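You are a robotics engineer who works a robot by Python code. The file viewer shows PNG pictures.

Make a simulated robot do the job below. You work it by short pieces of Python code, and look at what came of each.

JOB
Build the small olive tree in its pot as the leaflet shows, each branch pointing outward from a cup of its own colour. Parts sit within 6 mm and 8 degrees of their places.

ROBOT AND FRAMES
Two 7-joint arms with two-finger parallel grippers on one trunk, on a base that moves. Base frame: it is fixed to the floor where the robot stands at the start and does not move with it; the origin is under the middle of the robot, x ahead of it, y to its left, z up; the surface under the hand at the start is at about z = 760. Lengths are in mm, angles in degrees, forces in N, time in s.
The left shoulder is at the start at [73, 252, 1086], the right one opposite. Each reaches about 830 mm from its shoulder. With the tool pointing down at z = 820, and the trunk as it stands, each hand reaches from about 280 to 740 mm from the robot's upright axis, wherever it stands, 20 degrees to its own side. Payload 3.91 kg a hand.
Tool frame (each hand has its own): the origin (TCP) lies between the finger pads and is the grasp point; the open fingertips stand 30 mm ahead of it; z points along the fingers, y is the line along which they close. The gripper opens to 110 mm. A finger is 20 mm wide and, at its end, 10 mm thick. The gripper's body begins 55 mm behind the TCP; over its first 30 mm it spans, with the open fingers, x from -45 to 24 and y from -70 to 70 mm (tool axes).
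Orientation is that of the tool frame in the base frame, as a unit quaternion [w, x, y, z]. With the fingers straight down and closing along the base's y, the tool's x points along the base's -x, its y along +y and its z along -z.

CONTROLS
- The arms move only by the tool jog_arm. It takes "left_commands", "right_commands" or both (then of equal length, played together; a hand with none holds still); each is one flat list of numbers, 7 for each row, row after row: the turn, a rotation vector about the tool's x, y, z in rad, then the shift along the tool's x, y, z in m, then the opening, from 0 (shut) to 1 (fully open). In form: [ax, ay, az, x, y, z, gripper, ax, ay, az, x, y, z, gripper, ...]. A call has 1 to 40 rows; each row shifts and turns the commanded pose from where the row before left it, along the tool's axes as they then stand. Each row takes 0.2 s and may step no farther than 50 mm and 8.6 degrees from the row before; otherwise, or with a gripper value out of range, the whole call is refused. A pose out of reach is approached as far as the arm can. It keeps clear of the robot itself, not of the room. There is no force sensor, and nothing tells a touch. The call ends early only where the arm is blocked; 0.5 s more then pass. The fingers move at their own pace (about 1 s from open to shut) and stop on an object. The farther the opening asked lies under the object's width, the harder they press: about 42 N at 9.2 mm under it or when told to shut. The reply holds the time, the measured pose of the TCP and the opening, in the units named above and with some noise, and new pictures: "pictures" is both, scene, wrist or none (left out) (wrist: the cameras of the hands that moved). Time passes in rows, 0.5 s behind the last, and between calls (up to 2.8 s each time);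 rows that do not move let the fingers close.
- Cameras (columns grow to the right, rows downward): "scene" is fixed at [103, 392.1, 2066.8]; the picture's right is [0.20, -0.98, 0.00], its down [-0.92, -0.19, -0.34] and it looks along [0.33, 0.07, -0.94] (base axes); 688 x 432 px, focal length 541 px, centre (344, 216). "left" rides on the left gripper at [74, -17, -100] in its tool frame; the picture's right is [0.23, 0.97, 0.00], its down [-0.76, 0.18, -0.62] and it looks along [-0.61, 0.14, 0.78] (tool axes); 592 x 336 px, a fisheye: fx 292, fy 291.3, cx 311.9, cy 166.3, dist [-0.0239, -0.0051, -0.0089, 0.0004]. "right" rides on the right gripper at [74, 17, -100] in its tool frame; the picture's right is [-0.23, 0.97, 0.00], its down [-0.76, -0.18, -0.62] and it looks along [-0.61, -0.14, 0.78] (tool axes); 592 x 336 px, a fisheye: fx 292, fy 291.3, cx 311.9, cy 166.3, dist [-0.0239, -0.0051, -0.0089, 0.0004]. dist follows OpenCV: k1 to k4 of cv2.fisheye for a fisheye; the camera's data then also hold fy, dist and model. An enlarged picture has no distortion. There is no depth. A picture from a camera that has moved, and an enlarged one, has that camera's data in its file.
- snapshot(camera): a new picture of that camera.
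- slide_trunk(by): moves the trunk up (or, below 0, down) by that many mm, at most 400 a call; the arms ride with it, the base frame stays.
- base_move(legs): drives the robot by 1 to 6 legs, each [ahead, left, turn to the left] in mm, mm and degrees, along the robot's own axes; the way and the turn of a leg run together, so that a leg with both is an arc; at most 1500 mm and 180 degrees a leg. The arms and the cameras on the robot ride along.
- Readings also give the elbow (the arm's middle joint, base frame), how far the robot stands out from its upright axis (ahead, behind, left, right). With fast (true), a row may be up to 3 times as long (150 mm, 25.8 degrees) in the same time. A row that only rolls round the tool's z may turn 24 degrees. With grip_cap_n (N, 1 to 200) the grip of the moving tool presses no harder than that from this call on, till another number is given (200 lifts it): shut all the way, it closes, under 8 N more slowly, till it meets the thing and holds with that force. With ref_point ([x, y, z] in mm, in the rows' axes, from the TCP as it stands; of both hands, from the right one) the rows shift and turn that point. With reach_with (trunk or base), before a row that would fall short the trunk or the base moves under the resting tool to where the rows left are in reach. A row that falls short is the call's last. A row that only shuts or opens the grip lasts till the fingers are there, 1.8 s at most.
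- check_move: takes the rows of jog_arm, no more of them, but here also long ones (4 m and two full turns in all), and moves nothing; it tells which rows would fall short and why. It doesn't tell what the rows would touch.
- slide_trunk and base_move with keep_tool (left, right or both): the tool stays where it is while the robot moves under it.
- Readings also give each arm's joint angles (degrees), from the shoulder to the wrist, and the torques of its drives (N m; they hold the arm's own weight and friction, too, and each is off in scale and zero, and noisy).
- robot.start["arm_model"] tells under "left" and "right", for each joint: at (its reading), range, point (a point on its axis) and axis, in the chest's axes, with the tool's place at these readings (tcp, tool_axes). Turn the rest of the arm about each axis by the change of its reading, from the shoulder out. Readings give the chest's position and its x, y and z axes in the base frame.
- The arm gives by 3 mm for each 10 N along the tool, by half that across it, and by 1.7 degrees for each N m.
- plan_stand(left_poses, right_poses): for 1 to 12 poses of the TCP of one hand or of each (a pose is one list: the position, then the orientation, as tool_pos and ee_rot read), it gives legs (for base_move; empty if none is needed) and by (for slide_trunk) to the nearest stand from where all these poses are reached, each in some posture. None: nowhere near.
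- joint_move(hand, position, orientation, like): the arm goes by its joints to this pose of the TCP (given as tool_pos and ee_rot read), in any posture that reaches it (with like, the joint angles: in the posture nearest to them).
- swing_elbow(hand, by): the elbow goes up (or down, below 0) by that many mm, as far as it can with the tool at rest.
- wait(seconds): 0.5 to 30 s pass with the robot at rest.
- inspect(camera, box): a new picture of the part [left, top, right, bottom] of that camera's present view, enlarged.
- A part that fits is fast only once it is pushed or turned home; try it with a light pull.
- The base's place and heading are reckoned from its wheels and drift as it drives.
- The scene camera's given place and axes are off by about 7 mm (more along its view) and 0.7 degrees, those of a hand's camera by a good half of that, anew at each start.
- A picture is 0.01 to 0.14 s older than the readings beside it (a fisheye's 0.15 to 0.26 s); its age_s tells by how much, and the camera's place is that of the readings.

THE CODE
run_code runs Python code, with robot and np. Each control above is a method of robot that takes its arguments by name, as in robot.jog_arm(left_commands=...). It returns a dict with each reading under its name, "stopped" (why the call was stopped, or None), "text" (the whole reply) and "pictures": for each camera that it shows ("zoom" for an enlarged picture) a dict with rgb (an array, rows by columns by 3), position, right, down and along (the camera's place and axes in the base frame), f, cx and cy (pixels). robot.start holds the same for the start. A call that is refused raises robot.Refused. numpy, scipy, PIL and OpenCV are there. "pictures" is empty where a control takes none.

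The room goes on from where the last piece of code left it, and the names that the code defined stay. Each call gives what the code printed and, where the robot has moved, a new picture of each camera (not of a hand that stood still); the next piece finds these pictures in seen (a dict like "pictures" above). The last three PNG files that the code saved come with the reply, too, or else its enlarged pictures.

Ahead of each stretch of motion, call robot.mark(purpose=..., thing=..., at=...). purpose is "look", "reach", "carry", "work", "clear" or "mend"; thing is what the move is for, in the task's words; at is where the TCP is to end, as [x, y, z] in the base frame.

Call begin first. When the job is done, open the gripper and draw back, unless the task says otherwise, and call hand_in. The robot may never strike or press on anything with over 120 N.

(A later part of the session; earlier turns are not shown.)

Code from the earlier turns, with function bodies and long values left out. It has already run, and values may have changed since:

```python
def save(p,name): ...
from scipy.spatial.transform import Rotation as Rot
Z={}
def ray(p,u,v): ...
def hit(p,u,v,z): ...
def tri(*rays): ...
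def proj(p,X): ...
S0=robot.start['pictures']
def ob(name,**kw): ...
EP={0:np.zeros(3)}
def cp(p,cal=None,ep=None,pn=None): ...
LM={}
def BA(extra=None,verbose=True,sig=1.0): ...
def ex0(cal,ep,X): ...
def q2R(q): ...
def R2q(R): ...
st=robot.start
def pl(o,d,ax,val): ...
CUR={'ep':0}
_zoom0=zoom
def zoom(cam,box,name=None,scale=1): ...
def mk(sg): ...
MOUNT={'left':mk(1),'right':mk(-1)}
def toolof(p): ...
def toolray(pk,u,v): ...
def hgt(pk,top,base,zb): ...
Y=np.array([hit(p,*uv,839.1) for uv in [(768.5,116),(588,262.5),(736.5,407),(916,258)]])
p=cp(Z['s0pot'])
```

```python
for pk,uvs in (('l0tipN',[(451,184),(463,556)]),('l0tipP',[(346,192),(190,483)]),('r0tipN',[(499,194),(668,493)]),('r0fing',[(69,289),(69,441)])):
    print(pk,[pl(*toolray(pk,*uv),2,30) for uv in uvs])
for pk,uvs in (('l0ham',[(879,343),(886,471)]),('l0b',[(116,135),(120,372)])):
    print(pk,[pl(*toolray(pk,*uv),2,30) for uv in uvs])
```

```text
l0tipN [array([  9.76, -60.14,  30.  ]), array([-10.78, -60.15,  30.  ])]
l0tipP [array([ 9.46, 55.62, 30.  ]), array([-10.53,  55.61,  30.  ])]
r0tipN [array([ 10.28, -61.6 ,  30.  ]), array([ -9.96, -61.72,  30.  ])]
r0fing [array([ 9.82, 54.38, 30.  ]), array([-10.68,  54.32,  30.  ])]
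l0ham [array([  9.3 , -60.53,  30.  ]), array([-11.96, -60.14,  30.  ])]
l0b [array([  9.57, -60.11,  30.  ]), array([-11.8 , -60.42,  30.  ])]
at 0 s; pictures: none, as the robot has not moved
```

```python
PSI=12.4
def Rz(d): return Rot.from_euler('z',d,degrees=True).as_matrix()
RT=Rz(PSI)
def T2W(a,b,z): return RT@np.array([a,b,z],float)
def W2T(X): return RT.T@np.array(X,float)
def ori(az,tilt=0):
    """tool x (camera side) toward azimuth az (deg, from table +a); tilt>0: hand leans toward the camera side"""
    c,s=np.cos(np.radians(tilt)),np.sin(np.radians(tilt))
    e=Rz(PSI+az)[:,0]; up=np.array([0,0,1.])
    z=-(s*e+c*up); x=c*e-s*up
    return np.array([x,np.cross(z,x),z]).T
for n in ['pothole','redtop','g1knob','rackBRt','r0tip']: print(n,W2T(LM[n]))
p=cp(Z['s0g2']); G2=hit(p,603,283,795); print('G2',G2,W2T(G2))
g2a=hit(p,333,75,770); g2b=hit(p,424,598,770); print(W2T(g2a),W2T(g2b),np.degrees(np.arctan2(*(W2T(g2a)-W2T(g2b))[[1,0]])))
print('g1',W2T(LM['g1L']),W2T(LM['g1R']))
sc=dict(S0['scene']); sc['cam']='scene'; sc=cp(sc)
for nm,uv,z in [('tabFL',(104,310),761),('tabF',(330,309),761),('tabBL',(132,88),761),('leafBL',(261,151),761),('leafBR',(420,150),761),('leaf2BR',(597,150),761),('legfoot',(198,343),0)]:
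    print(nm,W2T(hit(sc,*uv,z)))
for zt in (950,980,1010): print(zt,W2T(hit(sc,248,41,zt)),W2T(hit(sc,430,40,zt)),W2T(hit(sc,628,40,zt)))
def pose(P,R): return [float(v) for v in P]+R2q(R)
for az in (180,270):
    print(robot.plan_stand(right_poses=[pose(G2+[0,0,10],ori(az)),pose(G2+[0,0,110],ori(az))]))
POT=W2T(LM['pothole'])
ps=[]
for az in (0,90,180,270):
    e=Rz(PSI+az)[:,0]; R=ori(az,35); C=LM['pothole']*[1,1,0]+38*e+[0,0,991]; ps.append(pose(C-30*R[:,2],R))
print(robot.plan_stand(left_poses=ps)['text']); print(robot.plan_stand(right_poses=ps)['text'])
```

```text
pothole [648.89 742.48 854.04]
redtop [872.67 877.01 863.42]
g1knob [523.51 641.91 797.45]
rackBRt [683.16 154.47 791.55]
r0tip [640.68 225.04 855.45]
G2 [ 873.34 -182.44  795.  ] [ 813.79 -365.72  795.  ]
[ 882.52 -325.19  770.  ] [ 745.15 -323.23  770.  ] -0.8182431527136164
g1 [476.06 706.28 772.42] [488.41 569.19 772.04]
tabFL [419.12 932.24 761.  ]
tabF [415.36 389.63 761.  ]
tabBL [1038.4   939.94  761.  ]
leafBL [839.24 572.47 761.  ]
leafBR [837.56 148.16 761.  ]
leaf2BR [ 832.37 -324.69  761.  ]
legfoot [428.84 899.65   0.  ]
950 [1046.14  585.84  950.  ] [1044.32  136.42  950.  ] [1039.11 -353.14  950.  ]
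980 [1022.88  579.74  980.  ] [1021.12  142.47  980.  ] [1016.05 -333.87  980.  ]
1010 [ 999.63  573.65 1010.  ] [ 997.91  148.51 1010.  ] [ 992.98 -314.61 1010.  ]
{'stopped': None, 'text': 'legs: [[300.0, 0.0, 0.0]]\nby: 0.0', 'legs': [[300.0, 0.0, 0.0]], 'by': 0.0, 'pictures': {}}
{'stopped': None, 'text': 'legs: [[300.0, 0.0, 0.0]]\nby: 0.0', 'legs': [[300.0, 0.0, 0.0]], 'by': 0.0, 'pictures': {}}
legs: [[225.0, 300.0, 0.0]]
by: 0.0
legs: [[75.0, 600.0, 0.0], [0.0, 0.0, 60.0]]
by: 0.0
at 0 s; pictures: scene
```

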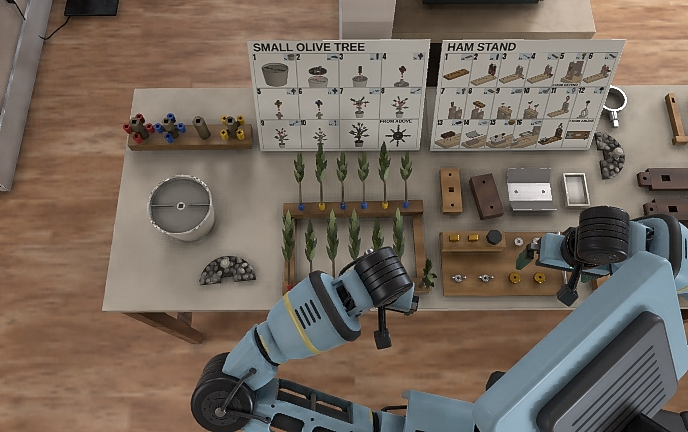

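```python
for h,uvs in (('left',[(112,30),(452,20)]),('right',[(191,58)])):
    p=dict(S0[h]); p['cam']=h; p['ep']=0; p=cp(p)
    for uv in uvs: print(h,uv,W2T(hit(p,*uv,0)))
zoom('left',[0,0,200,150],'l0leg',1.5)
zoom('right',[10,10,250,250],'r0leg',1.5)
zoom('scene',[330,300,688,432],'s0base',1.6)
```

```text
left (112, 30) [ 440.04 -620.65    0.  ]
left (452, 20) [443.52 894.54   0.  ]
right (191, 58) [ 435.48 -624.5     0.  ]
at 0 s; pictures: l0leg.png, r0leg.png, s0base.png
```

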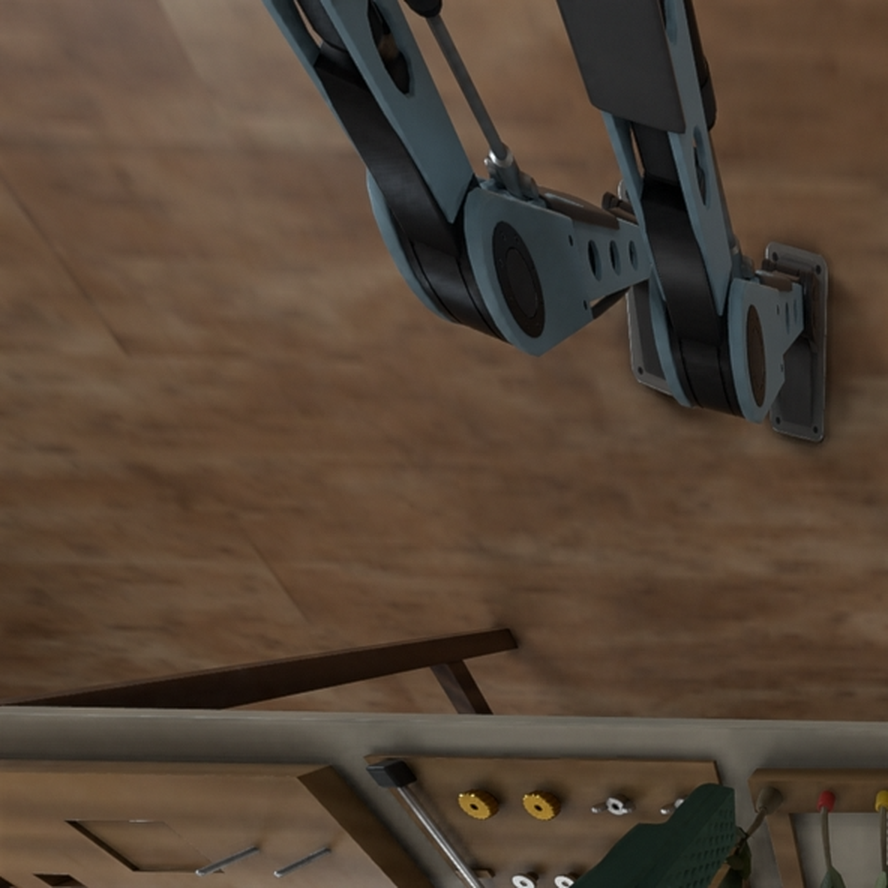

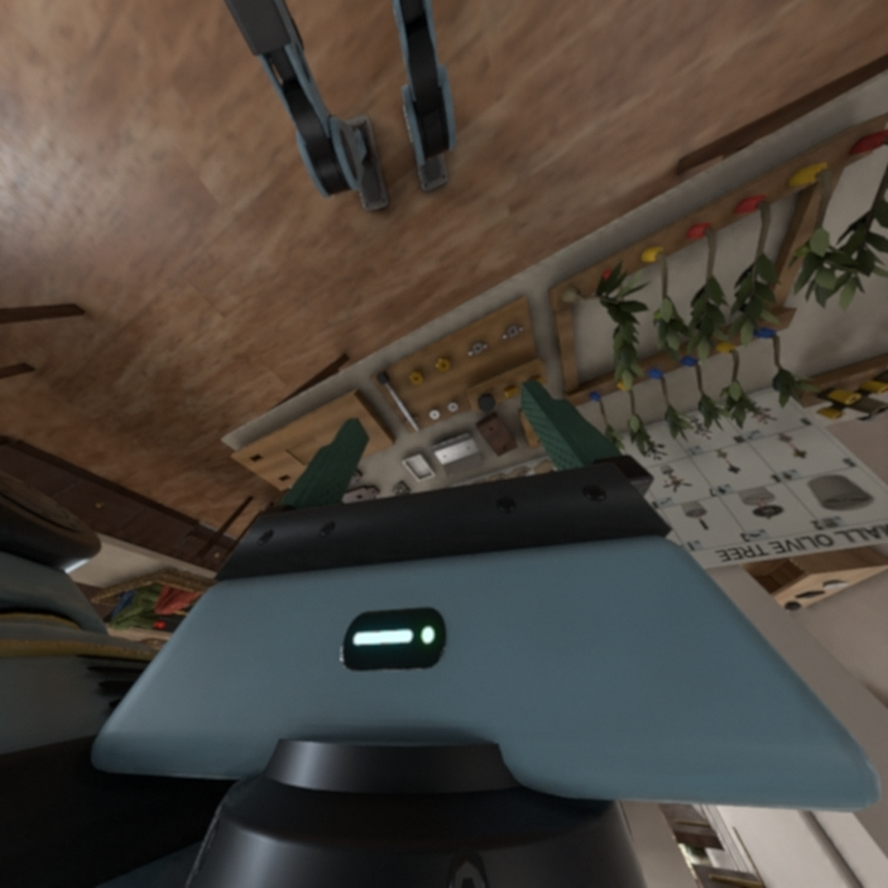

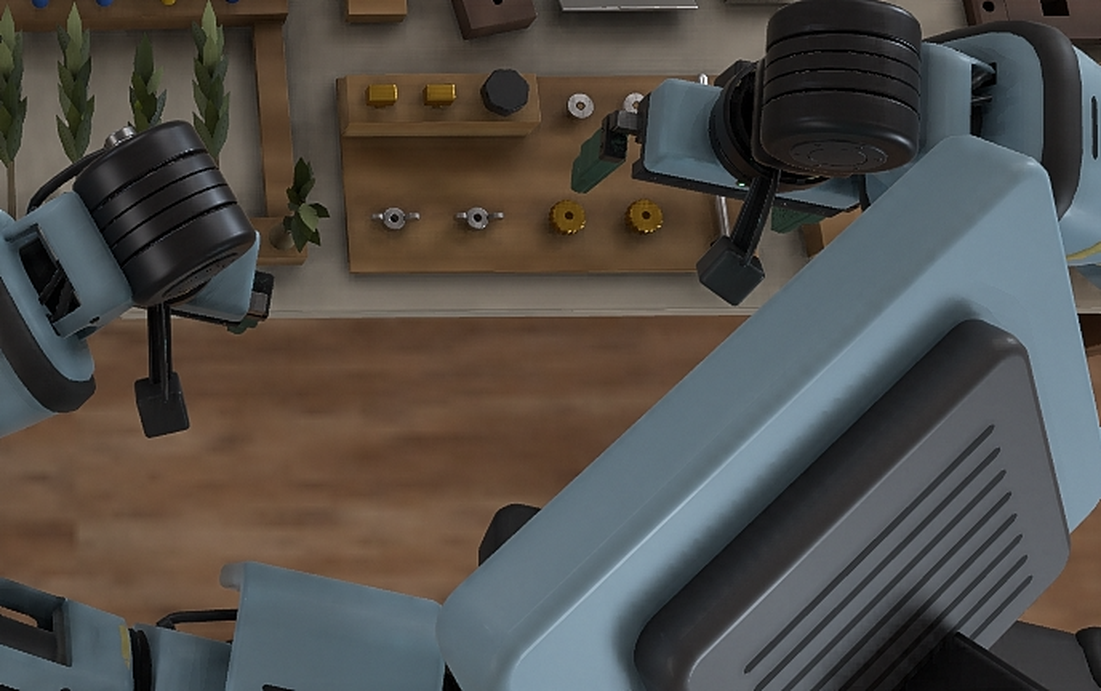

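```python
AM={}
for h in ('left','right'):
    m=st['arm_model'][h]; ax=np.array(m['axis']); ax/=np.linalg.norm(ax,axis=1)[:,None]
    R0=np.array(m['tool_axes']).T; U,_,Vt=np.linalg.svd(R0)
    AM[h]=dict(at=np.array(m['at']),lo=np.array(m['range'])[:,0],hi=np.array(m['range'])[:,1],pt=np.array(m['point']),ax=ax,tcp=np.array(m['tcp']),R0=U@Vt)
def rodr(a,th):
    K=np.array([[0,-a[2],a[1]],[a[2],0,-a[0]],[-a[1],a[0],0]]); return np.eye(3)+np.sin(th)*K+(1-np.cos(th))*K@K
def fk(h,q):
    m=AM[h]; R=np.eye(3); t=np.zeros(3); P=[];A=[]
    for i in range(7):
        P.append(R@m['pt'][i]+t); A.append(R@m['ax'][i])
        Ri=rodr(m['ax'][i],np.radians(q[i]-m['at'][i])); t=t+R@(m['pt'][i]-Ri@m['pt'][i]); R=R@Ri
    return R@m['tcp']+t,R@m['R0'],np.array(P),np.array(A)
def ik(h,P,R,q0,it=60,center=0.0):
    m=AM[h]; q=np.array(q0,float)
    for k in range(it):
        p,Rc,PP,A=fk(h,q); e=np.r_[(P-p)/300,Rot.from_matrix(R@Rc.T).as_rotvec()]
        J=np.vstack([np.cross(A,p-PP).T/300,A.T])
        if np.linalg.norm(e)<1e-3 and (center==0 or k>25): break
        u=(q-(m['lo']+m['hi'])/2)/((m['hi']-m['lo'])/2)
        W=np.diag(1/(1+30*np.abs(u)**12))
        Ji=W@J.T@np.linalg.inv(J@W@J.T+2e-4*np.eye(6))
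        dq=Ji@e
        if center and k<it-6: dq+=(np.eye(7)-Ji@J)@(-center*u**7)
        n=np.abs(dq).max()
        if n>0.35: dq*=0.35/n
        q=np.clip(q+np.degrees(dq),m['lo'],m['hi'])
    p,Rc,PP,A=fk(h,q); e=np.r_[(P-p)/300,Rot.from_matrix(R@Rc.T).as_rotvec()]
    return q,np.linalg.norm(e),PP
def chest(a,b,hd,by=0):
    pit=30.74*(1-by/164); Rb=Rz(PSI+hd)
    return T2W(a,b,0)+Rb@np.array([56.5*(1-by/164),0,1096.5+by]),Rb@Rot.from_euler('y',pit,degrees=True).as_matrix()
def bestik(h,P,R,ch,seeds=None):
    c,Rc=ch; Pl=Rc.T@(P-c); Rl=Rc.T@R; best=None; m=AM[h]
    seeds=seeds or [[60,50,0,90,90,-80,j7] for j7 in (-110,0,110)]+[[100,70,-50,80,30,-80,j7] for j7 in (-100,100)]
    for s in seeds:
        q,e,PP=ik(h,Pl,Rl,s,40,0.6)
        if e<5e-3:
            mg=np.minimum(q-m['lo'],m['hi']-q).min()
            if best is None or mg>best[0]: best=(mg,q,(Rc@PP.T).T+c)
    return best
print(fk('left',AM['left']['at'])[2]); 
def tp(a,b,z,az,tilt=0):
    R=ori(az,tilt); return T2W(a,b,z)-30*R[:,2],R
PA,PB=POT[:2]
def cup(az,z,tilt,r=38): return tp(PA+r*np.cos(np.radians(az)),PB+r*np.sin(np.radians(az)),z,az,tilt)
TASK={'trR':tp(873,877,842,180),'trY':tp(873,637,842,180),'g1':tp(523,642,778,180),'trTop':tp(PA,PB,1140,180),
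 'rkF1':tp(475,485,815,0,35),'rkF6':tp(475,225,815,0,35),'rkB1':tp(675,465,815,0,10),'rkB6':tp(675,205,815,0,10),'twig':tp(467,173,800,180,30)}
for az in (0,90,180,270): TASK['r%d'%az]=cup(az,1000,35)
for az in (45,135,225,315): TASK['y%d'%az]=cup(az,1070,22)
for az in (0,90,180,270): TASK['b%d'%az]=cup(az,1140,8)
import time
t0=time.time()
for stand in [(250,350,0,0),(250,350,0,100),(250,450,0,100),(250,350,25,100),(250,550,0,100)]:
    ch=chest(*stand); out=[]
    for k,(P,R) in TASK.items():
        b=bestik('left',P,R,ch); out.append('%s:%s'%(k,'--' if b is None else '%d'%b[0]))
    print(stand,' '.join(out),round(time.time()-t0))
```

```text
[[ 20.  182.    0. ]
 [ 20.  252.    0. ]
 [ 11.2 350.5  14. ]
 [  4.3 577.6  73.3]
 [ 50.3 525.4 148.9]
 [132.4 372.  264.5]
 [160.5 372.  217.3]]
(250, 350, 0, 0) trR:28 trY:30 g1:-- trTop:-- rkF1:11 rkF6:15 rkB1:32 rkB6:11 twig:-- r0:2 r90:18 r180:-- r270:0 y45:0 y135:25 y225:0 y315:-- b0:-- b90:-- b180:-- b270:-- 3
(250, 350, 0, 100) trR:-- trY:35 g1:9 trTop:12 rkF1:26 rkF6:15 rkB1:34 rkB6:6 twig:2 r0:8 r90:32 r180:-- r270:13 y45:14 y135:21 y225:6 y315:-- b0:11 b90:11 b180:11 b270:13 5
(250, 450, 0, 100) trR:34 trY:35 g1:10 trTop:18 rkF1:34 rkF6:-- rkB1:34 rkB6:-- twig:-- r0:12 r90:32 r180:-- r270:3 y45:20 y135:10 y225:6 y315:2 b0:16 b90:18 b180:15 b270:21 7
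(250, 350, 25, 100) trR:-- trY:-- g1:29 trTop:23 rkF1:27 rkF6:-- rkB1:16 rkB6:-- twig:-- r0:-- r90:25 r180:16 r270:21 y45:13 y135:35 y225:29 y315:15 b0:6 b90:22 b180:26 b270:23 9
(250, 550, 0, 100) trR:35 trY:27 g1:17 trTop:23 rkF1:25 rkF6:-- rkB1:18 rkB6:-- twig:-- r0:15 r90:23 r180:-- r270:6 y45:24 y135:5 y225:12 y315:11 b0:20 b90:24 b180:16 b270:16 11
at 0 s; pictures: none, as the robot has not moved
```

```python
for h in AM:
    p,R,PP,A=fk(h,np.zeros(7)); print(h,p,'\n',R,'\n',PP,'\n',A)
import scipy; print(scipy.__version__)
```

```text
left [  20.07  252.06 -829.87] 
 [[-1.  0.  0.]
 [ 0.  1.  0.]
 [-0.  0. -1.]] 
 [[  20.    182.      0.  ]
 [  20.    252.      0.  ]
 [  19.99  252.    -99.88]
 [  50.01  252.06 -332.77]
 [  19.99  252.02 -431.03]
 [  19.95  252.   -639.92]
 [  19.98  252.   -694.85]] 
 [[ 0. -1.  0.]
 [ 1.  0.  0.]
 [-0. -0.  1.]
 [-0. -1. -0.]
 [-0.  0.  1.]
 [-0. -1. -0.]
 [-0.  0.  1.]]
right [  20.05 -252.07 -829.94] 
 [[-1. -0.  0.]
 [-0.  1.  0.]
 [-0.  0. -1.]] 
 [[  20.   -182.      0.  ]
 [  20.   -252.      0.  ]
 [  20.02 -252.    -99.88]
 [  50.05 -252.02 -332.82]
 [  20.07 -252.04 -431.09]
 [  20.03 -252.1  -639.97]
 [  20.06 -252.03 -694.94]] 
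 [[ 0. -1.  0.]
 [-1.  0.  0.]
 [-0. -0. -1.]
 [-0. -1.  0.]
 [-0. -0. -1.]
 [-0. -1. -0.]
 [ 0.  0. -1.]]
1.16.1
at 0 s; pictures: none, as the robot has not moved
```

```python
E0=np.array([30,0,-332.8]); F0=np.array([-30,0,-307.2]); R00=np.diag([-1,1,-1.])
def Ry(t): c,s=np.cos(t),np.sin(t); return np.array([[c,0,s],[0,1,0],[-s,0,c]])
SW=np.radians(np.arange(-180,180,4.))
def aik(h,P,R,ch):
    """all solutions: q (n,7), elbow(n,3) world, margin"""
    c,Rc=ch; sg=1 if h=='left' else -1
    Pl=Rc.T@(P-c); Rl=Rc.T@R; S=np.array([20,sg*252,0.]); W=Pl-190*Rl[:,2]-S; d=np.linalg.norm(W)
    le,lf=np.linalg.norm(E0),np.linalg.norm(F0); cs=(d*d-le*le-lf*lf)/(2*le*lf)
    if abs(cs)>=1: return None
    q4=np.arccos(cs)+np.arctan2(30,332.8)+np.arctan2(30,307.2)
    w=E0+Ry(-q4)@F0; w/=np.linalg.norm(w); n=W/d
    B0=np.array([w,[0,1,0],np.cross(w,[0,1,0])]).T
    u=np.cross(n,Rc.T@[0,0,1.]); u/=np.linalg.norm(u); v=np.cross(n,u)
    y=np.cos(SW)[:,None]*u+np.sin(SW)[:,None]*v
    B=np.stack([np.broadcast_to(n,y.shape),y,np.cross(n,y)],2); Ru=B@B0.T
    e=Rot.from_matrix(Ru).as_euler('YXZ',degrees=True)
    sh=[e,np.stack([e[:,0]+180,180-e[:,1],e[:,2]+180],1)]
    Rw=np.transpose(Ru@Ry(-q4),(0,2,1))@Rl@R00
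    g=Rot.from_matrix(Rw).as_euler('ZYZ',degrees=True)
    wr=[g,np.stack([g[:,0]+180,-g[:,1],g[:,2]+180],1)]
    Q=[]
    for s in sh:
        for k in wr:
            Q.append(np.stack([-s[:,0],sg*s[:,1],sg*s[:,2],np.full(len(s),np.degrees(q4)),sg*k[:,0],-k[:,1],sg*k[:,2]],1))
    Q=(np.concatenate(Q)+180)%360-180; El=np.tile((Ru@E0+S)@Rc.T+c,(4,1))
    mg=np.minimum(Q-AM[h]['lo'],AM[h]['hi']-Q).min(1)
    return Q,El,mg
import warnings; warnings.filterwarnings('ignore')
ch0=(np.array(st['chest position']),np.array(st['chest axes']).T)
Q,El,mg=aik('right',np.array([428.5,62,1092.8]),R00,ch0); i=np.abs(Q-AM['right']['at']).sum(1).argmin(); print(Q[i],El[i])
def marg(h,P,R,ch):
    s=aik(h,P,R,ch)
    if s is None: return -99
    Q,El,mg=s; ok=El[:,2]>950
    return mg[ok].max() if ok.any() else -99
res=[]
keys=list(TASK)
for a in (150,200,250,300):
  for b in range(250,800,50):
    for hd in (-30,-15,0,15,30,45):
      for by in (0,80,150):
        ch=chest(a,b,hd,by); ml=np.array([marg('left',*TASK[k],ch) for k in keys])
        res.append(((a,b,hd,by),ml))
core=[i for i,k in enumerate(keys) if k not in('twig',)]
res.sort(key=lambda t:-t[1][core].min())
print(keys)
for s,m in res[:12]: print(s,m.astype(int))
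```

```text
[ 129.14   -1.84  -64.67   84.98   96.91 -115.48   90.27] [ 400.03 -213.91 1147.41]
['trR', 'trY', 'g1', 'trTop', 'rkF1', 'rkF6', 'rkB1', 'rkB6', 'twig', 'r0', 'r90', 'r180', 'r270', 'y45', 'y135', 'y225', 'y315', 'b0', 'b90', 'b180', 'b270']
(250, 250, -30, 80) [23 49  5 27  0 16 14 31 11 37 18  9  2 22 19  4 29 27 20 25 24]
(300, 250, -15, 80) [40 40  1 23  0 22 15 37  4 31 25  3  0 26 24  0 21 23 24 21 16]
(150, 400, -15, 0) [20 34  0 17 20 26 37 18  5 15 34 -1 14 17 28 16 10 12 18 20 15]
(250, 300, -15, 80) [34 40  1 21  8 36 26 37  6 26 31 -2  6 26 24  0 21 20 24 20 21]
(250, 300, -30, 80) [47 49 -1 27  0 23 14 38 10 38 20  0 -1 25 21 -2 23 28 22 19 18]
(200, 350, -30, 150) [11 49 11 23 21 46 37 44 18 32 35 -2 10 37 18 -2 27 29 32 12 17]
(200, 300, -15, 0) [11 33 -3 15  5 32 26 38  8 19 26  4 15 15 24 13 13 12 15 16 15]
(250, 300, 0, 0) [21 35 -3 17  8 24 30 20 -3 14 31  2 15 14 31 13 11 12 17 21 15]
(300, 300, 0, 80) [34 40  1 24 11 24 30 20  0 16 37 -4  9 23 22  0 19 21 25 19 23]
(300, 250, -30, 150) [34 48 12 23  7 24 17 35 14 40 28  8 -2 37 27 -4 19 32 35 15 12]
(250, 250, -15, 0) [29 35 -4 13 -4 17 15 36  3 22 22  8  8 14 18 12 16 13 12 13 15]
(150, 350, -30, 0) [25 38 -4 13  4 33 26 38 18 19 20  3 14 14 15 12 20 11 11 13 17]
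at 0 s; pictures: none, as the robot has not moved
```

```python
T2=dict(TASK); T2['potG2']=tp(PA-42,PB,875,180); T2['potG1']=tp(PA+42,PB,875,180)
T2['rkF3']=tp(475,381,815,0,35); T2['rkF4']=tp(475,329,815,0,35); T2['rkF2']=tp(475,433,815,0,22); T2['rkF5']=tp(475,277,815,0,22)
T2['rkB3']=tp(675,361,815,0,10)
keys=list(T2); cups=[k for k in keys if k[0] in 'ryb' and k[1].isdigit()]
res=[]
for a in (100,150,200,250,300):
  for b in range(300,750,50):
    for hd in (-15,0,15,30):
      for by in (0,80,150):
        ch=chest(a,b,hd,by)
        ml={k:marg('left',*T2[k],ch) for k in keys}; mr={k:marg('right',*T2[k],ch) for k in keys}
        sc_=min([max(ml[k],mr[k]) for k in cups]+[ml[k] for k in ('trR','trY','g1','trTop','rkF1','rkF2','rkF3','rkB1')]+[mr[k] for k in ('potG2','rkF6','rkF5','rkF4','rkB6')])
        res.append((sc_,(a,b,hd,by),ml,mr))
res.sort(key=lambda t:-t[0])
for s,stn,ml,mr in res[:8]: print(round(s),stn,' '.join('%s:%d/%d'%(k,ml[k],mr[k]) for k in keys).replace('-99','x'))
```

```text
4 (200, 650, -15, 0) trR:36/x trY:36/x g1:10/23 trTop:10/-7 rkF1:28/33 rkF6:x/20 rkB1:24/35 rkB6:x/31 twig:x/4 r0:15/x r90:14/x r180:-7/5 r270:10/28 y45:22/x y135:8/-11 y225:8/20 y315:7/2 b0:7/x b90:18/x b180:12/3 b270:5/8 potG2:8/3 potG1:25/-3 rkF3:9/27 rkF4:-3/25 rkF2:17/21 rkF5:-21/24 rkB3:-4/34
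4 (200, 650, -15, 80) trR:41/x trY:33/x g1:21/24 trTop:21/-3 rkF1:26/33 rkF6:x/24 rkB1:19/34 rkB6:x/36 twig:x/15 r0:20/x r90:16/x r180:-6/6 r270:20/28 y45:31/x y135:4/-10 y225:19/20 y315:20/2 b0:21/x b90:24/x b180:20/4 b270:21/10 potG2:15/3 potG1:32/-6 rkF3:4/30 rkF4:x/27 rkF2:16/31 rkF5:x/31 rkB3:x/36
3 (200, 550, 0, 0) trR:34/x trY:26/x g1:10/20 trTop:8/x rkF1:26/27 rkF6:x/18 rkB1:19/36 rkB6:x/32 twig:-47/-14 r0:11/x r90:30/x r180:-3/2 r270:11/32 y45:16/x y135:18/-18 y225:11/19 y315:8/8 b0:7/x b90:14/x b180:11/0 b270:7/10 potG2:16/3 potG1:33/0 rkF3:8/19 rkF4:-2/17 rkF2:17/13 rkF5:-12/7 rkB3:-3/35
1 (250, 650, -15, 0) trR:34/x trY:37/x g1:5/22 trTop:11/0 rkF1:26/23 rkF6:x/23 rkB1:25/36 rkB6:x/31 twig:x/0 r0:17/x r90:4/x r180:-12/5 r270:10/32 y45:25/x y135:1/-7 y225:9/20 y315:8/11 b0:9/-16 b90:20/-18 b180:12/6 b270:5/13 potG2:0/5 potG1:15/1 rkF3:8/20 rkF4:-2/21 rkF2:15/11 rkF5:-17/14 rkB3:3/34
1 (150, 650, -15, 0) trR:34/x trY:28/x g1:17/22 trTop:8/x rkF1:28/31 rkF6:x/20 rkB1:21/30 rkB6:x/30 twig:x/10 r0:12/x r90:24/x r180:0/5 r270:10/24 y45:18/x y135:16/-17 y225:8/17 y315:8/x b0:6/x b90:16/x b180:11/-3 b270:6/-1 potG2:18/0 potG1:32/-17 rkF3:8/26 rkF4:-8/23 rkF2:19/32 rkF5:x/28 rkB3:x/33
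0 (250, 550, 0, 80) trR:41/x trY:30/x g1:14/21 trTop:21/0 rkF1:26/29 rkF6:x/20 rkB1:19/39 rkB6:x/37 twig:x/-5 r0:18/x r90:22/x r180:-11/0 r270:22/32 y45:29/x y135:5/-13 y225:12/18 y315:22/14 b0:21/-9 b90:23/x b180:17/3 b270:20/15 potG2:13/4 potG1:31/0 rkF3:8/21 rkF4:-2/19 rkF2:17/14 rkF5:-13/9 rkB3:-2/39
-1 (250, 600, 0, 0) trR:35/x trY:28/14 g1:9/22 trTop:10/9 rkF1:17/13 rkF6:x/12 rkB1:13/32 rkB6:x/32 twig:x/-10 r0:16/-1 r90:17/x r180:-7/8 r270:12/32 y45:19/x y135:9/-2 y225:11/25 y315:9/24 b0:8/3 b90:12/-7 b180:9/11 b270:7/17 potG2:9/12 potG1:26/12 rkF3:0/7 rkF4:-12/7 rkF2:7/0 rkF5:-25/0 rkB3:-11/28
-2 (200, 600, 0, 0) trR:35/x trY:15/x g1:16/28 trTop:9/5 rkF1:18/22 rkF6:x/21 rkB1:9/36 rkB6:x/31 twig:x/-7 r0:12/x r90:27/x r180:0/10 r270:11/40 y45:19/x y135:18/-3 y225:12/26 y315:9/19 b0:8/x b90:12/x b180:10/10 b270:7/17 potG2:19/13 potG1:35/10 rkF3:-1/17 rkF4:-15/17 rkF2:8/9 rkF5:x/8 rkB3:x/34
at 0 s; pictures: none, as the robot has not moved
```

```python
T3={'trR':tp(873,877,842,180),'trY':tp(873,637,842,180),'g1':tp(523,642,778,180),'trTop':tp(PA,PB,1140,180),'potG2':T2['potG2'],
 'rkF1':tp(475,485,820,0,33),'rkF3':tp(475,381,820,0,33),'rkF4':tp(475,329,820,0,33),'rkF6':tp(475,225,820,0,33),'rkF2':tp(475,433,820,0,20),'rkB1':tp(675,465,815,0,5),'rkB6':tp(675,205,815,0,5)}
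for az in (0,90,180,270): T3['r%d'%az]=cup(az,1005,33)
for az in (45,135,225,315): T3['y%d'%az]=cup(az,1075,20)
for az in (0,90,180,270): T3['b%d'%az]=cup(az,1145,5)
keys=list(T3)
rng=np.random.default_rng(0)
def score(s):
    ch=chest(*s); return np.array([marg('left',*T3[k],ch) for k in keys])
from scipy.optimize import minimize
out=[]
for s0 in [(150,400,-15,40),(200,300,-15,60),(200,330,-30,130),(250,250,-25,120),(100,450,-10,60),(250,250,0,100)]:
    s=np.array(s0,float); m=score(s); sg=np.array([30,30,6,25.])
    for it in range(160):
        n=s+rng.normal(size=4)*sg*(1 if it<90 else .35); n[3]=np.clip(n[3],-20,150); n[0]=min(n[0],270)
        mn=score(n)
        if mn.min()>m.min(): s,m=n,mn
    print(s.round(),' '.join('%s:%d'%(k,v) for k,v in zip(keys,m)))
```

```text
[126. 413. -22.   9.] trR:15 trY:34 g1:0 trTop:18 potG2:17 rkF1:18 rkF3:30 rkF4:38 rkF6:34 rkF2:15 rkB1:36 rkB6:27 r0:16 r90:32 r180:0 r270:18 y45:18 y135:28 y225:17 y315:13 b0:14 b90:17 b180:18 b270:15
[213. 304. -27. 103.] trR:14 trY:44 g1:5 trTop:28 potG2:19 rkF1:8 rkF3:13 rkF4:18 rkF6:33 rkF2:1 rkB1:23 rkB6:42 r0:34 r90:25 r180:1 r270:7 y45:29 y135:26 y225:2 y315:22 b0:29 b90:28 b180:22 b270:20
[209. 310. -18.  59.] trR:19 trY:39 g1:0 trTop:19 potG2:17 rkF1:7 rkF3:14 rkF4:20 rkF6:35 rkF2:1 rkB1:24 rkB6:40 r0:29 r90:29 r180:1 r270:11 y45:22 y135:22 y225:7 y315:19 b0:19 b90:20 b180:18 b270:19
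[164. 342. -33.  70.] trR:12 trY:41 g1:2 trTop:26 potG2:18 rkF1:8 rkF3:14 rkF4:19 rkF6:34 rkF2:1 rkB1:24 rkB6:42 r0:31 r90:19 r180:1 r270:11 y45:22 y135:22 y225:6 y315:23 b0:25 b90:22 b180:26 b270:22
[ 88. 464. -27. -12.] trR:10 trY:32 g1:1 trTop:15 potG2:18 rkF1:23 rkF3:37 rkF4:39 rkF6:32 rkF2:21 rkB1:36 rkB6:23 r0:12 r90:32 r180:1 r270:14 y45:17 y135:28 y225:21 y315:11 b0:12 b90:16 b180:16 b270:14
[266. 278. -11.  97.] trR:14 trY:42 g1:5 trTop:23 potG2:19 rkF1:9 rkF3:15 rkF4:20 rkF6:34 rkF2:2 rkB1:24 rkB6:36 r0:25 r90:34 r180:1 r270:8 y45:28 y135:26 y225:3 y315:23 b0:22 b90:22 b180:22 b270:24
at 0 s; pictures: none, as the robot has not moved
```

```python
bk=[k for k in T3 if k not in('trR','trY','g1','potG2','trTop')]
def score(s,ks=bk):
    ch=chest(*s); return np.array([marg('left',*T3[k],ch) for k in ks])
for s0 in [(100,400,-15,40),(150,300,-15,60),(150,330,-30,130),(200,200,-5,120),(50,500,-10,60)]:
    s=np.array(s0,float); m=score(s); sg=np.array([30,30,6,25.])
    for it in range(200):
        n=s+rng.normal(size=4)*sg*(1 if it<110 else .35); n[3]=np.clip(n[3],-20,150); n[0]=min(n[0],270)
        mn=score(n)
        if mn.min()>m.min(): s,m=n,mn
    c,Rc=chest(*s)
    print(s.round(),W2T(c+Rc@[20,252,0]).round(),' '.join('%s:%d'%(k,v) for k,v in zip(bk,m)),'|',[score(np.r_[s[:3],by],['trR','trY','g1','potG2','trTop']).astype(int).tolist() for by in (s[3],0,-60)])
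```

```text
[ 77. 294. -37. 121.] [ 256.  475. 1214.] rkF1:29 rkF3:32 rkF4:35 rkF6:43 rkF2:19 rkB1:46 rkB6:44 r0:21 r90:33 r180:20 r270:31 y45:26 y135:30 y225:23 y315:41 b0:31 b90:28 b180:34 b270:36 | [[-99, -99, 26, 38, 33], [-99, 36, 11, 35, 12], [-99, 35, 8, 24, 6]]
[113. 259. -31. 150.] [ 264.  462. 1246.] rkF1:32 rkF3:34 rkF4:37 rkF6:45 rkF2:21 rkB1:48 rkB6:44 r0:21 r90:36 r180:22 r270:31 y45:28 y135:37 y225:22 y315:38 b0:37 b90:35 b180:39 b270:34 | [[-99, -99, 30, 37, 39], [-99, 36, 11, 35, 12], [-99, 35, 7, 24, 7]]
[ 97. 276. -35. 150.] [ 262.  468. 1246.] rkF1:32 rkF3:34 rkF4:38 rkF6:45 rkF2:22 rkB1:50 rkB6:46 r0:22 r90:36 r180:21 r270:32 y45:29 y135:35 y225:22 y315:41 b0:37 b90:34 b180:39 b270:36 | [[-99, -99, 30, 36, 39], [-99, 39, 11, 35, 12], [-99, 35, 8, 24, 6]]
[198. 214. -10. 150.] [ 266.  458. 1246.] rkF1:32 rkF3:33 rkF4:36 rkF6:41 rkF2:21 rkB1:45 rkB6:39 r0:20 r90:32 r180:22 r270:30 y45:24 y135:39 y225:22 y315:25 b0:31 b90:37 b180:31 b270:30 | [[-99, -99, 30, 46, 31], [-99, 33, 8, 33, 16], [-99, 25, 3, 30, 9]]
[ 50. 500. -10.  60.] [ 148.  739. 1150.] rkF1:33 rkF3:22 rkF4:10 rkF6:-99 rkF2:35 rkB1:25 rkB6:-99 r0:-99 r90:38 r180:18 r270:16 y45:15 y135:33 y225:23 y315:10 b0:14 b90:17 b180:18 b270:18 | [[-99, -99, 33, 37, 18], [-99, -99, 25, 32, 8], [-99, -99, 19, 27, 3]]
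at 0 s; pictures: none, as the robot has not moved
```

```python
T4={'trR':tp(873,877,846,225,25),'trRup':tp(873,877,900,225,25),'trB':tp(873,797,846,225,25),'trY':tp(873,637,846,180,25),'g1':tp(523,642,778,180),'trTop':tp(PA,PB,1145,225,25),'trP':tp(PA,PB,905,225,25),'potG2a':tp(PA-42,PB,875,90),'potG2b':tp(PA-42,PB,875,180),'potG1':tp(PA+42,PB,875,180)}
def q_best(h,P,R,ch):
    s=aik(h,P,R,ch)
    if s is None: return None
    Q,El,mg=s; mg=np.where(El[:,2]>950,mg,-99); i=mg.argmax(); return mg[i],Q[i],El[i]
for s in [(110,265,-30),(130,290,-30),(140,270,-25),(150,290,-25),(120,310,-30)]:
    m1=score(np.r_[s,150]); ch=chest(*s,0); m2={k:int(marg('left',*v,ch)) for k,v in T4.items()}
    print(s,' '.join('%s:%d'%(k,v) for k,v in zip(bk,m1)),m2)
ch=chest(130,290,-30,0)
for k,v in T4.items():
    b=q_best('left',*v,ch); print(k,b[1].round(),W2T(b[2]).round())
ch=chest(130,290,-30,150)
for k in bk:
    b=q_best('left',*T3[k],ch); print(k,b[1].round(),W2T(b[2]).round())
for s in [(220,-130,-30),(200,-120,-30),(200,-50,-45)]:
  for az in (180,270):
    for z in (778,900):
        b=q_best('left',*tp(814,-366,z,az),chest(*s,0)); print(s,az,z,None if b is None else (int(b[0]),b[1].round(),W2T(b[2]).round()))
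```

```text
(110, 265, -30) rkF1:33 rkF3:35 rkF4:39 rkF6:44 rkF2:22 rkB1:48 rkB6:44 r0:20 r90:37 r180:21 r270:32 y45:28 y135:38 y225:22 y315:36 b0:37 b90:36 b180:38 b270:32 {'trR': 34, 'trRup': 35, 'trB': 51, 'trY': 55, 'g1': 10, 'trTop': 22, 'trP': 22, 'potG2a': 35, 'potG2b': 35, 'potG1': 34}
(130, 290, -30) rkF1:29 rkF3:33 rkF4:37 rkF6:44 rkF2:20 rkB1:46 rkB6:44 r0:25 r90:36 r180:15 r270:26 y45:32 y135:37 y225:16 y315:33 b0:38 b90:36 b180:33 b270:28 {'trR': 52, 'trRup': 49, 'trB': 50, 'trY': 52, 'g1': 4, 'trTop': 22, 'trP': 15, 'potG2a': 28, 'potG2b': 28, 'potG1': 35}
(140, 270, -25) rkF1:31 rkF3:34 rkF4:38 rkF6:43 rkF2:21 rkB1:48 rkB6:44 r0:23 r90:39 r180:17 r270:29 y45:29 y135:39 y225:18 y315:31 b0:38 b90:37 b180:31 b270:27 {'trR': 49, 'trRup': 48, 'trB': 48, 'trY': 51, 'g1': 6, 'trTop': 22, 'trP': 17, 'potG2a': 30, 'potG2b': 30, 'potG1': 35}
(150, 290, -25) rkF1:29 rkF3:34 rkF4:38 rkF6:44 rkF2:20 rkB1:46 rkB6:44 r0:26 r90:39 r180:13 r270:26 y45:31 y135:36 y225:14 y315:28 b0:35 b90:36 b180:28 b270:28 {'trR': 51, 'trRup': 48, 'trB': 49, 'trY': 50, 'g1': 2, 'trTop': 22, 'trP': 13, 'potG2a': 25, 'potG2b': 25, 'potG1': 35}
(120, 310, -30) rkF1:31 rkF3:36 rkF4:41 rkF6:43 rkF2:22 rkB1:49 rkB6:44 r0:24 r90:36 r180:13 r270:28 y45:31 y135:37 y225:16 y315:31 b0:38 b90:36 b180:31 b270:27 {'trR': 53, 'trRup': 49, 'trB': 50, 'trY': 53, 'g1': 3, 'trTop': 23, 'trP': 15, 'potG2a': 27, 'potG2b': 27, 'potG1': 35}
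trR [ 40.  93. -23.  55.  83. -61.  44.] [ 509.  746. 1094.]
trRup [ 38.  97. -19.  56.  86. -65.  43.] [ 506.  746. 1123.]
trB [ 37.  97. -24.  72.  79. -62.  62.] [ 507.  747. 1115.]
trY [109.  93. -85.  91.  77. -61.  32.] [ 497.  754. 1086.]
g1 [-34.  38.  62. 139.  68. -98.  31.] [246. 775. 967.]
trTop [ 147.    7.   58.  109. -106.  -90.  -50.] [ 599.  384. 1247.]
trP [-42.  52.  86. 128.  63. -97.  71.] [ 310.  801. 1031.]
potG2a [140.  20.  95. 115.  78.  72. -12.] [ 638.  449. 1186.]
potG2b [ 140.   20.   95.  115. -102.  -72. -102.] [ 638.  449. 1186.]
potG1 [ 132.   19.   95.  100. -100.  -80.  -87.] [ 647.  441. 1145.]
rkF1 [  18.   73.  -50.  114.   90.  -82. -118.] [ 477.  739. 1134.]
rkF3 [  44.   60.  -74.  110.   91.  -80. -106.] [ 530.  665. 1107.]
rkF4 [  55.   52.  -85.  106.   94.  -77. -101.] [ 556.  617. 1108.]
rkF6 [ 68.  35. -99.  94. 103. -71. -98.] [ 588.  510. 1123.]
rkF2 [   3.   58.  -28.  124.   68.  -94. -107.] [ 439.  719. 1057.]
rkB1 [  67.   69.  -94.   97.   81.  -66. -120.] [ 541.  690. 1179.]
rkB6 [  75.   30.  -99.   73.   85.  -70. -106.] [ 597.  474. 1150.]
r0 [107.  32. 119.  59.  34.  89. -46.] [ 605.  534. 1297.]
r90 [ 59. 111. -86.  72. -36.  78.  67.] [ 374.  811. 1298.]
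r180 [ -26.   27.   74.  129.   53. -100.   -1.] [254. 715. 994.]
r270 [   9.  109.  -32.  117. -104.   86.  -35.] [ 450.  765. 1341.]
y45 [134.  38. 113.  70.  32.  83. -10.] [ 557.  594. 1399.]
y135 [132.  28.  95. 105.  72.  76.  37.] [ 557.  548. 1421.]
y225 [ 151.   10.  115.  128. -114.  -20.  -44.] [ 476.  482. 1514.]
y315 [125.  11. 113.  93.  34.  60. -93.] [ 564.  433. 1406.]
b0 [132.  17. 101.  86.  45.  75. -62.] [ 552.  485. 1436.]
b90 [132.  22.  93.  90.  54.  79.  13.] [ 555.  514. 1431.]
b180 [ 124.   11.   86.  110. -113.  -78.  -90.] [ 561.  439. 1413.]
b270 [ 138.    6.  103.  106. -135.  -61.   25.] [ 513.  431. 1474.]
(220, -130, -30) 180 778 (35, array([116.,  12., -98.,  59.,  91., -80.,  77.]), array([ 716.,  -79., 1053.]))
(220, -130, -30) 180 900 (33, array([ 135.,   11., -111.,   61.,  111.,  -82.,   76.]), array([ 710.,  -77., 1155.]))
(220, -130, -30) 270 778 (35, array([116.,  12., -98.,  59., -89.,  80., -13.]), array([ 716.,  -79., 1053.]))
(220, -130, -30) 270 900 (33, array([ 135.,   11., -111.,   61.,  -69.,   82.,  -14.]), array([ 710.,  -77., 1155.]))
(200, -120, -30) 180 778 (31, array([112.,   8., -90.,  48.,  85., -83.,  71.]), array([ 684.,  -89., 1037.]))
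(200, -120, -30) 180 900 (30, array([ 133.,    8., -111.,   51.,  111.,  -83.,   70.]), array([ 683.,  -88., 1145.]))
(200, -120, -30) 270 778 (31, array([112.,   8., -90.,  48., -95.,  83., -19.]), array([ 684.,  -89., 1037.]))
(200, -120, -30) 270 900 (30, array([ 133.,    8., -111.,   51.,  -69.,   83.,  -20.]), array([ 683.,  -88., 1145.]))
(200, -50, -45) 180 778 (39, array([ 119.,   22., -106.,   57.,  -82.,   76., -101.]), array([ 726.,  -79., 1070.]))
(200, -50, -45) 180 900 (33, array([ 135.,   22., -114.,   59.,  -69.,   82., -102.]), array([ 722.,  -73., 1153.]))
(200, -50, -45) 270 778 (39, array([ 119.,   22., -106.,   57.,  -82.,   76.,  -11.]), array([ 726.,  -79., 1070.]))
(200, -50, -45) 270 900 (33, array([ 135.,   22., -114.,   59.,  -69.,   82.,  -12.]), array([ 722.,  -73., 1153.]))
at 0 s; pictures: none, as the robot has not moved
```

```python
BR={'r':[(29,10),(36,33),(78,38),(120,48),(160,55),(199,62)],'y':[(29,10),(36,33),(82,42),(107,60),(140,70),(168,81)],'b':[(29,10),(36,35),(70,55),(100,85),(125,105),(139,90)]}
CZ={'r':970,'y':1040,'b':1110}; AZ={'r':(0,90,180,270),'y':(45,135,225,315),'b':(0,90,180,270)}
def treepts(levels):
    P=[T2W(PA,PB,z) for z in range(850,1140,30)]
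    for l in levels:
        for az in AZ[l]:
            for r,z in BR[l]: P.append(T2W(PA+r*np.cos(np.radians(az)),PB+r*np.sin(np.radians(az)),CZ[l]+z))
    return np.array(P)
TP={k:treepts(k) for k in ('','r','ry','ryb')}
def segd(A,B,P):
    d=B-A; t=np.clip(((P[None]-A[:,None])*d[:,None]).sum(2)/(d*d).sum(1)[:,None],0,1)
    return np.linalg.norm(A[:,None]+t[...,None]*d[:,None]-P[None],axis=2).min(1)
def marg2(h,P,R,ch,lv,full=False):
    s=aik(h,P,R,ch)
    if s is None: return -99
    Q,El,mg=s; ok=(mg>-15)&(El[:,2]>950)
    if not ok.any(): return -50
    Q,El,mg=Q[ok],El[ok],mg[ok]
    W=np.tile(P-190*R[:,2],(len(Q),1)); S=np.tile(ch[0]+ch[1]@[20,252 if h=='left' else -252,0],(len(Q),1))
    cl=np.minimum(segd(S,El,TP[lv]),segd(El,W,TP[lv]))-75
    sc=np.minimum(mg,cl/2); i=sc.argmax()
    return (sc[i],Q[i],El[i],cl[i]) if full else sc[i]
LV={k:('r' if k[0]=='r' and k[1]!='k' else 'ry' if k[0]=='y' else 'ryb' if k[0]=='b' else 'ryb' if k[2]=='B' else 'ry') for k in bk}
for h,starts in (('left',[(110,265,-30,150)]),('right',[(75,634,48,150),(200,700,15,120),(150,700,30,100),(250,750,0,150)])):
  for s0 in starts:
    f=lambda s: np.array([marg2(h,*T3[k],chest(*s),LV[k]) for k in bk])
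    s=np.array(s0,float); m=f(s); sg=np.array([30,30,6,25.])
    for it in range(150):
        n=s+rng.normal(size=4)*sg*(1 if it<90 else .35); n[3]=np.clip(n[3],-20,150); n[0]=min(n[0],270)
        mn=f(n)
        if mn.min()>m.min(): s,m=n,mn
    c,Rc=chest(*s)
    print(h,s.round(),W2T(c+Rc@[20,252 if h=='left' else -252,0]).round(),' '.join('%s:%d'%(k,v) for k,v in zip(bk,m)))
    print('   ',{k:int(marg(h,*v,chest(*s[:3],0))) for k,v in T4.items()})
```

```text
left [110. 265. -30. 150.] [ 257.  471. 1246.] rkF1:4 rkF3:10 rkF4:15 rkF6:34 rkF2:9 rkB1:7 rkB6:43 r0:20 r90:37 r180:21 r270:32 y45:28 y135:38 y225:22 y315:36 b0:37 b90:36 b180:38 b270:32
    {'trR': 34, 'trRup': 35, 'trB': 51, 'trY': 55, 'g1': 10, 'trTop': 22, 'trP': 22, 'potG2a': 35, 'potG2b': 35, 'potG1': 34}
right [ 75. 634.  48. 150.] [ 279.  484. 1246.] rkF1:4 rkF3:32 rkF4:36 rkF6:42 rkF2:19 rkB1:7 rkB6:45 r0:21 r90:16 r180:16 r270:27 y45:18 y135:23 y225:17 y315:34 b0:23 b90:23 b180:26 b270:29
    {'trR': 52, 'trRup': 46, 'trB': 53, 'trY': 43, 'g1': 0, 'trTop': 27, 'trP': 11, 'potG2a': 23, 'potG2b': 23, 'potG1': 31}
right [200. 700.  15. 120.] [ 299.  466. 1214.] rkF1:4 rkF3:23 rkF4:27 rkF6:38 rkF2:11 rkB1:7 rkB6:50 r0:23 r90:14 r180:16 r270:23 y45:22 y135:29 y225:17 y315:39 b0:30 b90:31 b180:33 b270:35
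    {'trR': 32, 'trRup': 32, 'trB': 46, 'trY': 43, 'g1': 1, 'trTop': 20, 'trP': 12, 'potG2a': 25, 'potG2b': 25, 'potG1': 35}
right [150. 700.  30. 100.] [ 312.  503. 1192.] rkF1:4 rkF3:21 rkF4:25 rkF6:36 rkF2:8 rkB1:7 rkB6:44 r0:23 r90:17 r180:8 r270:18 y45:20 y135:26 y225:11 y315:35 b0:25 b90:26 b180:25 b270:25
    {'trR': 52, 'trRup': 46, 'trB': 52, 'trY': 41, 'g1': -3, 'trTop': 19, 'trP': 6, 'potG2a': 18, 'potG2b': 18, 'potG1': 32}
right [250. 750.   0. 150.] [ 275.  498. 1246.] rkF1:4 rkF3:33 rkF4:33 rkF6:31 rkF2:20 rkB1:7 rkB6:48 r0:22 r90:8 r180:15 r270:27 y45:18 y135:23 y225:16 y315:40 b0:32 b90:27 b180:34 b270:38
    {'trR': 20, 'trRup': 20, 'trB': 34, 'trY': 44, 'g1': 1, 'trTop': 22, 'trP': 11, 'potG2a': 24, 'potG2b': 24, 'potG1': 35}
at 0 s; pictures: none, as the robot has not moved
```

```python
from scipy.spatial.transform import Slerp
CC=np.array([500,600,0.])
def o2w(P,R=None,ep=None):
    e=EP[CUR['ep'] if ep is None else ep]; M=Rz(e[2]); Pw=M@(np.array(P)-CC)+CC+[e[0],e[1],0]
    return Pw if R is None else (Pw,M@R)
def w2o(P,R=None):
    e=EP[CUR['ep']]; M=Rz(-e[2]); Po=M@(np.array(P)-CC-[e[0],e[1],0])+CC
    return Po if R is None else (Po,M@R)
def now(h):
    p=dict(robot.snapshot(camera=h)['pictures'][h]); p['cam']=h; R,t=toolof(p); return o2w(t,R)
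GR={'left':1.0,'right':1.0}; LAST={'r':st}
def rots(R0,R1,via=None):
    return Rot.from_matrix(R0.T@R1).as_rotvec()
def path(start,wps,g0,vmax=42,wmax=7.8,blend=40,acc=14,vend=None):
    """wps: list of (P,R,grip[,blend radius]); smooth corner-blended path sampled as poses"""
    Ps=[np.array(start[0])]+[np.array(w[0],float) for w in wps]; Rs=[start[1]]+[w[1] for w in wps]; G=[g0]+[w[2] for w in wps]
    L=[max(np.linalg.norm(Ps[i+1]-Ps[i]),np.degrees(np.linalg.norm(rots(Rs[i],Rs[i+1])))*vmax/wmax,1e-3) for i in range(len(wps))]
    S=np.r_[0,np.cumsum(L)]; sl=Slerp(S,Rot.from_matrix(np.array(Rs)))
    def lin(s): return np.array([np.interp(s,S,[p[k] for p in Ps]) for k in range(3)])
    def pos(s):
        for i in range(1,len(S)-1):
            b=min(wps[i-1][3] if len(wps[i-1])>3 else blend,L[i-1]/2,L[i]/2)
            if b>0 and abs(s-S[i])<b:
                t=(s-S[i]+b)/(2*b); return (1-t)**2*lin(S[i]-b)+2*t*(1-t)*Ps[i]+t*t*lin(S[i]+b)
        return lin(s)
    ss=np.linspace(0,S[-1],600); v=np.minimum(vmax,np.minimum(np.sqrt(2*acc*ss+(acc/2)**2),np.sqrt(2*(vend or acc*0.6)*(S[-1]-ss)+2**2)))
    for i in range(1,len(S)-1):
        if len(wps[i-1])>3 and wps[i-1][3]<20: v=np.minimum(v,np.sqrt(2*acc*np.abs(ss-S[i]))+max(wps[i-1][3],3))
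    tt=np.r_[0,np.cumsum(np.diff(ss)/((v[1:]+v[:-1])/2))]; n=max(1,int(np.ceil(tt[-1])))
    sk=np.interp(np.linspace(0,tt[-1],n+1)[1:],tt,ss); sk[-1]=S[-1]
    return [(pos(s),sl(min(s,S[-1])).as_matrix(),float(np.interp(s,S,G))) for s in sk]
def torows(start,ps):
    P,R=start; rows=[]
    for Pn,Rn,g in ps:
        rows.append(list(Rot.from_matrix(R.T@Rn).as_rotvec())+list(R.T@(Pn-P)/1000)+[min(1,max(0,g))]); P,R=Pn,Rn
    return rows
def flat(rows): return [float(x) for r in rows for x in r]
def rep(r,hs=('left','right')):
    LAST['r']=r
    print('t',r['t'],'stopped',r['stopped'],'chest',r['chest position'])
    for h in hs:
        P,R=now(h); print(h,'TCP',W2T(P),'tip',W2T(P+30*R[:,2]),'w',r[h+'_grip_width'],'q',r[h+'_joint angles'],'elb',W2T(o2w(r[h+'_elbow'])).round())
def go(h,wps,check=True,dry=False,hold=0,kw={},**k):
    s=now(h); ps=path(s,wps,GR[h],**k); rows=torows(s,ps)+[[0]*6+[ps[-1][2]]]*hold
    chunks=[rows[i:i+40] for i in range(0,len(rows),40)]
    if check or dry:
        c=robot.check_move(**{h+'_commands':flat(chunks[0])})['text']
        if dry or c!='every row is in reach':
            print(len(rows),'rows; CHECK:',c); return None
    for c in chunks:
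        r=robot.jog_arm(**{h+'_commands':flat(c)},**kw)
        if r['stopped']: break
    GR[h]=ps[-1][2]; rep(r,[h]); P,R=now(h)
    print(len(rows),'rows; err',W2T(P-wps[-1][0]),np.degrees(Rot.from_matrix(R@wps[-1][1].T).as_rotvec()))
    return r
def grip(h,g,**kw):
    r=robot.jog_arm(**{h+'_commands':[0,0,0,0,0,0,g]},**kw); GR[h]=g; rep(r,[h]); return r
def mark(p,thing,P): robot.mark(purpose=p,thing=thing,at=[float(round(x,1)) for x in w2o(P)])
def leg(cur,tgt):
    """cur,tgt: (a,b,heading) in table frame"""
    th=np.radians(tgt[2]-cur[2]); d=Rz(-cur[2]-np.degrees(th)/2)@np.array([tgt[0]-cur[0],tgt[1]-cur[1],0])
    k=1 if abs(th)<1e-6 else (th/2)/np.sin(th/2)
    return [float(d[0]*k),float(d[1]*k),float(np.degrees(th))]
def allq(h,P,R,ch,step=3):
    Q,El,mg=aik(h,P,R,ch)
    for i in np.where(mg>0)[0][::step]: print('   ',int(mg[i]),Q[i].round(),W2T(El[i]).round())
for az in (180,270):
    print('A',az); allq('right',*tp(814,-366,778,az),chest(240,10,-12.4,0),6)
    print('C',az-90); allq('right',*tp(PA-42,PB,875,az-90),chest(200,700,15,0),6)
```

```text
A 180
    0 [  81.   -1.   -1.   64.    0. -115.  -12.] [ 528. -307.  898.]
    3 [  83.  -13.   20.   64.  -26. -112.  -26.] [ 542. -250.  910.]
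    0 [  90.  -23.   43.   64.  -49. -104.  -36.] [ 557. -204.  945.]
    14 [ 132.   23. -132.   64.  119.  -62.   18.] [ 540. -426. 1128.]
    40 [ 120.   29. -106.   64.   97.  -75.   22.] [ 527. -450. 1074.]
    26 [106.  29. -79.  64.  77. -88.  21.] [ 517. -450. 1015.]
    14 [  94.   24.  -52.   64.   56. -100.   16.] [ 514. -426.  960.]
    5 [  85.   15.  -29.   64.   34. -109.    6.] [ 516. -383.  919.]
    0 [  82.    3.   -7.   64.    9. -114.   -7.] [ 524. -327.  899.]
    5 [ 85. -16.  28.  64. 146. 109. 150.] [ 547. -233.  919.]
    2 [136. -20. 144.  64.  49.  57. 143.] [ 585. -225. 1149.]
    11 [ 128.   25. -124.   64.  -69.   66. -160.] [ 536. -436. 1111.]
    14 [ 115.   30.  -97.   64.  -90.   79. -158.] [ 523. -453. 1055.]
    11 [ 102.   28.  -70.   64. -110.   92. -160.] [ 516. -445.  996.]
    5 [  90.   22.  -44.   64. -131.  104. -167.] [ 514. -414.  945.]
C 90
    0 [ 157.   15. -126.  118.  114.  -54. -171.] [ 619.  485. 1264.]
    7 [ 138.   24. -106.  118.  100.  -75. -164.] [ 658.  448. 1171.]
    9 [ 116.   26.  -83.  118.   88.  -96. -163.] [ 668.  442. 1064.]
    1 [ 169.    4. -140.  118.  -48.   39.   -4.] [ 569.  534. 1319.]
    16 [ 154.   17. -123.  118.  -69.   58.   10.] [ 628.  477. 1250.]
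    25 [ 134.   25. -103.  118.  -82.   78.   16.] [ 662.  445. 1154.]
    15 [112.  25. -80. 118. -93.  99.  17.] [ 667.  444. 1046.]
A 270
    0 [  81.   -1.   -1.   64.    0. -115. -102.] [ 528. -307.  898.]
    3 [  83.  -13.   20.   64.  -26. -112. -116.] [ 542. -250.  910.]
    0 [  90.  -23.   43.   64.  -49. -104. -126.] [ 557. -204.  945.]
    14 [ 132.   23. -132.   64.  119.  -62.  -72.] [ 540. -426. 1128.]
    40 [ 120.   29. -106.   64.   97.  -75.  -68.] [ 527. -450. 1074.]
    26 [106.  29. -79.  64.  77. -88. -69.] [ 517. -450. 1015.]
    14 [  94.   24.  -52.   64.   56. -100.  -74.] [ 514. -426.  960.]
    5 [  85.   15.  -29.   64.   34. -109.  -84.] [ 516. -383.  919.]
    0 [  82.    3.   -7.   64.    9. -114.  -97.] [ 524. -327.  899.]
    5 [ 85. -16.  28.  64. 146. 109.  60.] [ 547. -233.  919.]
    2 [136. -20. 144.  64.  49.  57.  53.] [ 585. -225. 1149.]
    23 [ 128.   25. -124.   64.  -69.   66.  110.] [ 536. -436. 1111.]
    35 [115.  30. -97.  64. -90.  79. 112.] [ 523. -453. 1055.]
    22 [ 102.   28.  -70.   64. -110.   92.  110.] [ 516. -445.  996.]
    11 [  90.   22.  -44.   64. -131.  104.  103.] [ 514. -414.  945.]
    3 [  84.   11.  -21.   64. -154.  112.   92.] [ 518. -365.  910.]
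C 180
    1 [ 169.    4. -140.  118.  132.  -39.   86.] [ 569.  534. 1319.]
    16 [ 154.   17. -123.  118.  111.  -58.  100.] [ 628.  477. 1250.]
    25 [ 134.   25. -103.  118.   98.  -78.  106.] [ 662.  445. 1154.]
    15 [112.  25. -80. 118.  87. -99. 107.] [ 667.  444. 1046.]
    3 [ 167.    6. -137.  118.  -52.   42.  -91.] [ 580.  523. 1310.]
    19 [ 151.   19. -120.  118.  -71.   61.  -78.] [ 635.  469. 1236.]
    25 [131.  26. -99. 118. -84.  82. -73.] [ 665.  442. 1136.]
    11 [109.  25. -76. 118. -95. 103. -73.] [ 664.  447. 1029.]
at 0 s; pictures: none, as the robot has not moved
```

```python
mark('reach','gravel half (far one)',np.array([428+232,62+61,1092]))
r=robot.base_move(legs=[[232,61,0]]); print(r['text'])
CUR['ep']=1; EP[1]=np.zeros(3)
rep(r)
```

```text
t: 2.1
left_tool_pos: [541.0, 432.5, 1066.3]
left_ee_rot: [0.0, -0.001, 1.0, 0.0]
left_grip_width: 110.1
left_joint angles: [32.1, 99.5, 31.1, 132.9, 120.1, -106.0, 49.8]
left_joint torques: [5.48, 10.9, 5.62, -3.05, 0.01, -0.01, -0.05]
left_elbow: [330.9, 637.3, 1157.8]
right_tool_pos: [662.8, 123.3, 1091.2]
right_ee_rot: [-0.002, 0.0, 1.0, 0.0]
right_grip_width: 110.1
right_joint angles: [129.3, -1.7, -65.0, 85.1, 97.2, -115.2, 90.4]
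right_joint torques: [15.43, 0.72, 8.04, -0.88, 0.15, -0.28, -0.03]
right_elbow: [634.4, -153.0, 1149.6]
trunk travel left (down, up): [-350.0, 164.0]
robot x, y, heading: [233.8, 64.1, 0.1]
stands out: [484.0, 306.0, 651.0, 315.0]
chest position: [292.8, 60.0, 1096.3]
chest axes: [[0.8592, 0.0011, -0.5116], [-0.0014, 1.0, -0.0001], [0.5116, 0.0008, 0.8592]]
t 2.1 stopped None chest [292.8, 60.0, 1096.3]
left TCP [ 622.19  308.06 1065.25] tip [ 622.13  308.09 1035.25] w 110.1 q [32.1, 99.5, 31.1, 132.9, 120.1, -106.0, 49.8] elb [ 460.  551. 1158.]
right TCP [ 674.22  -22.4  1092.15] tip [ 674.16  -22.38 1062.15] w 110.1 q [129.3, -1.7, -65.0, 85.1, 97.2, -115.2, 90.4] elb [ 587. -286. 1150.]
at 2 s; pictures: scene, right, left
```

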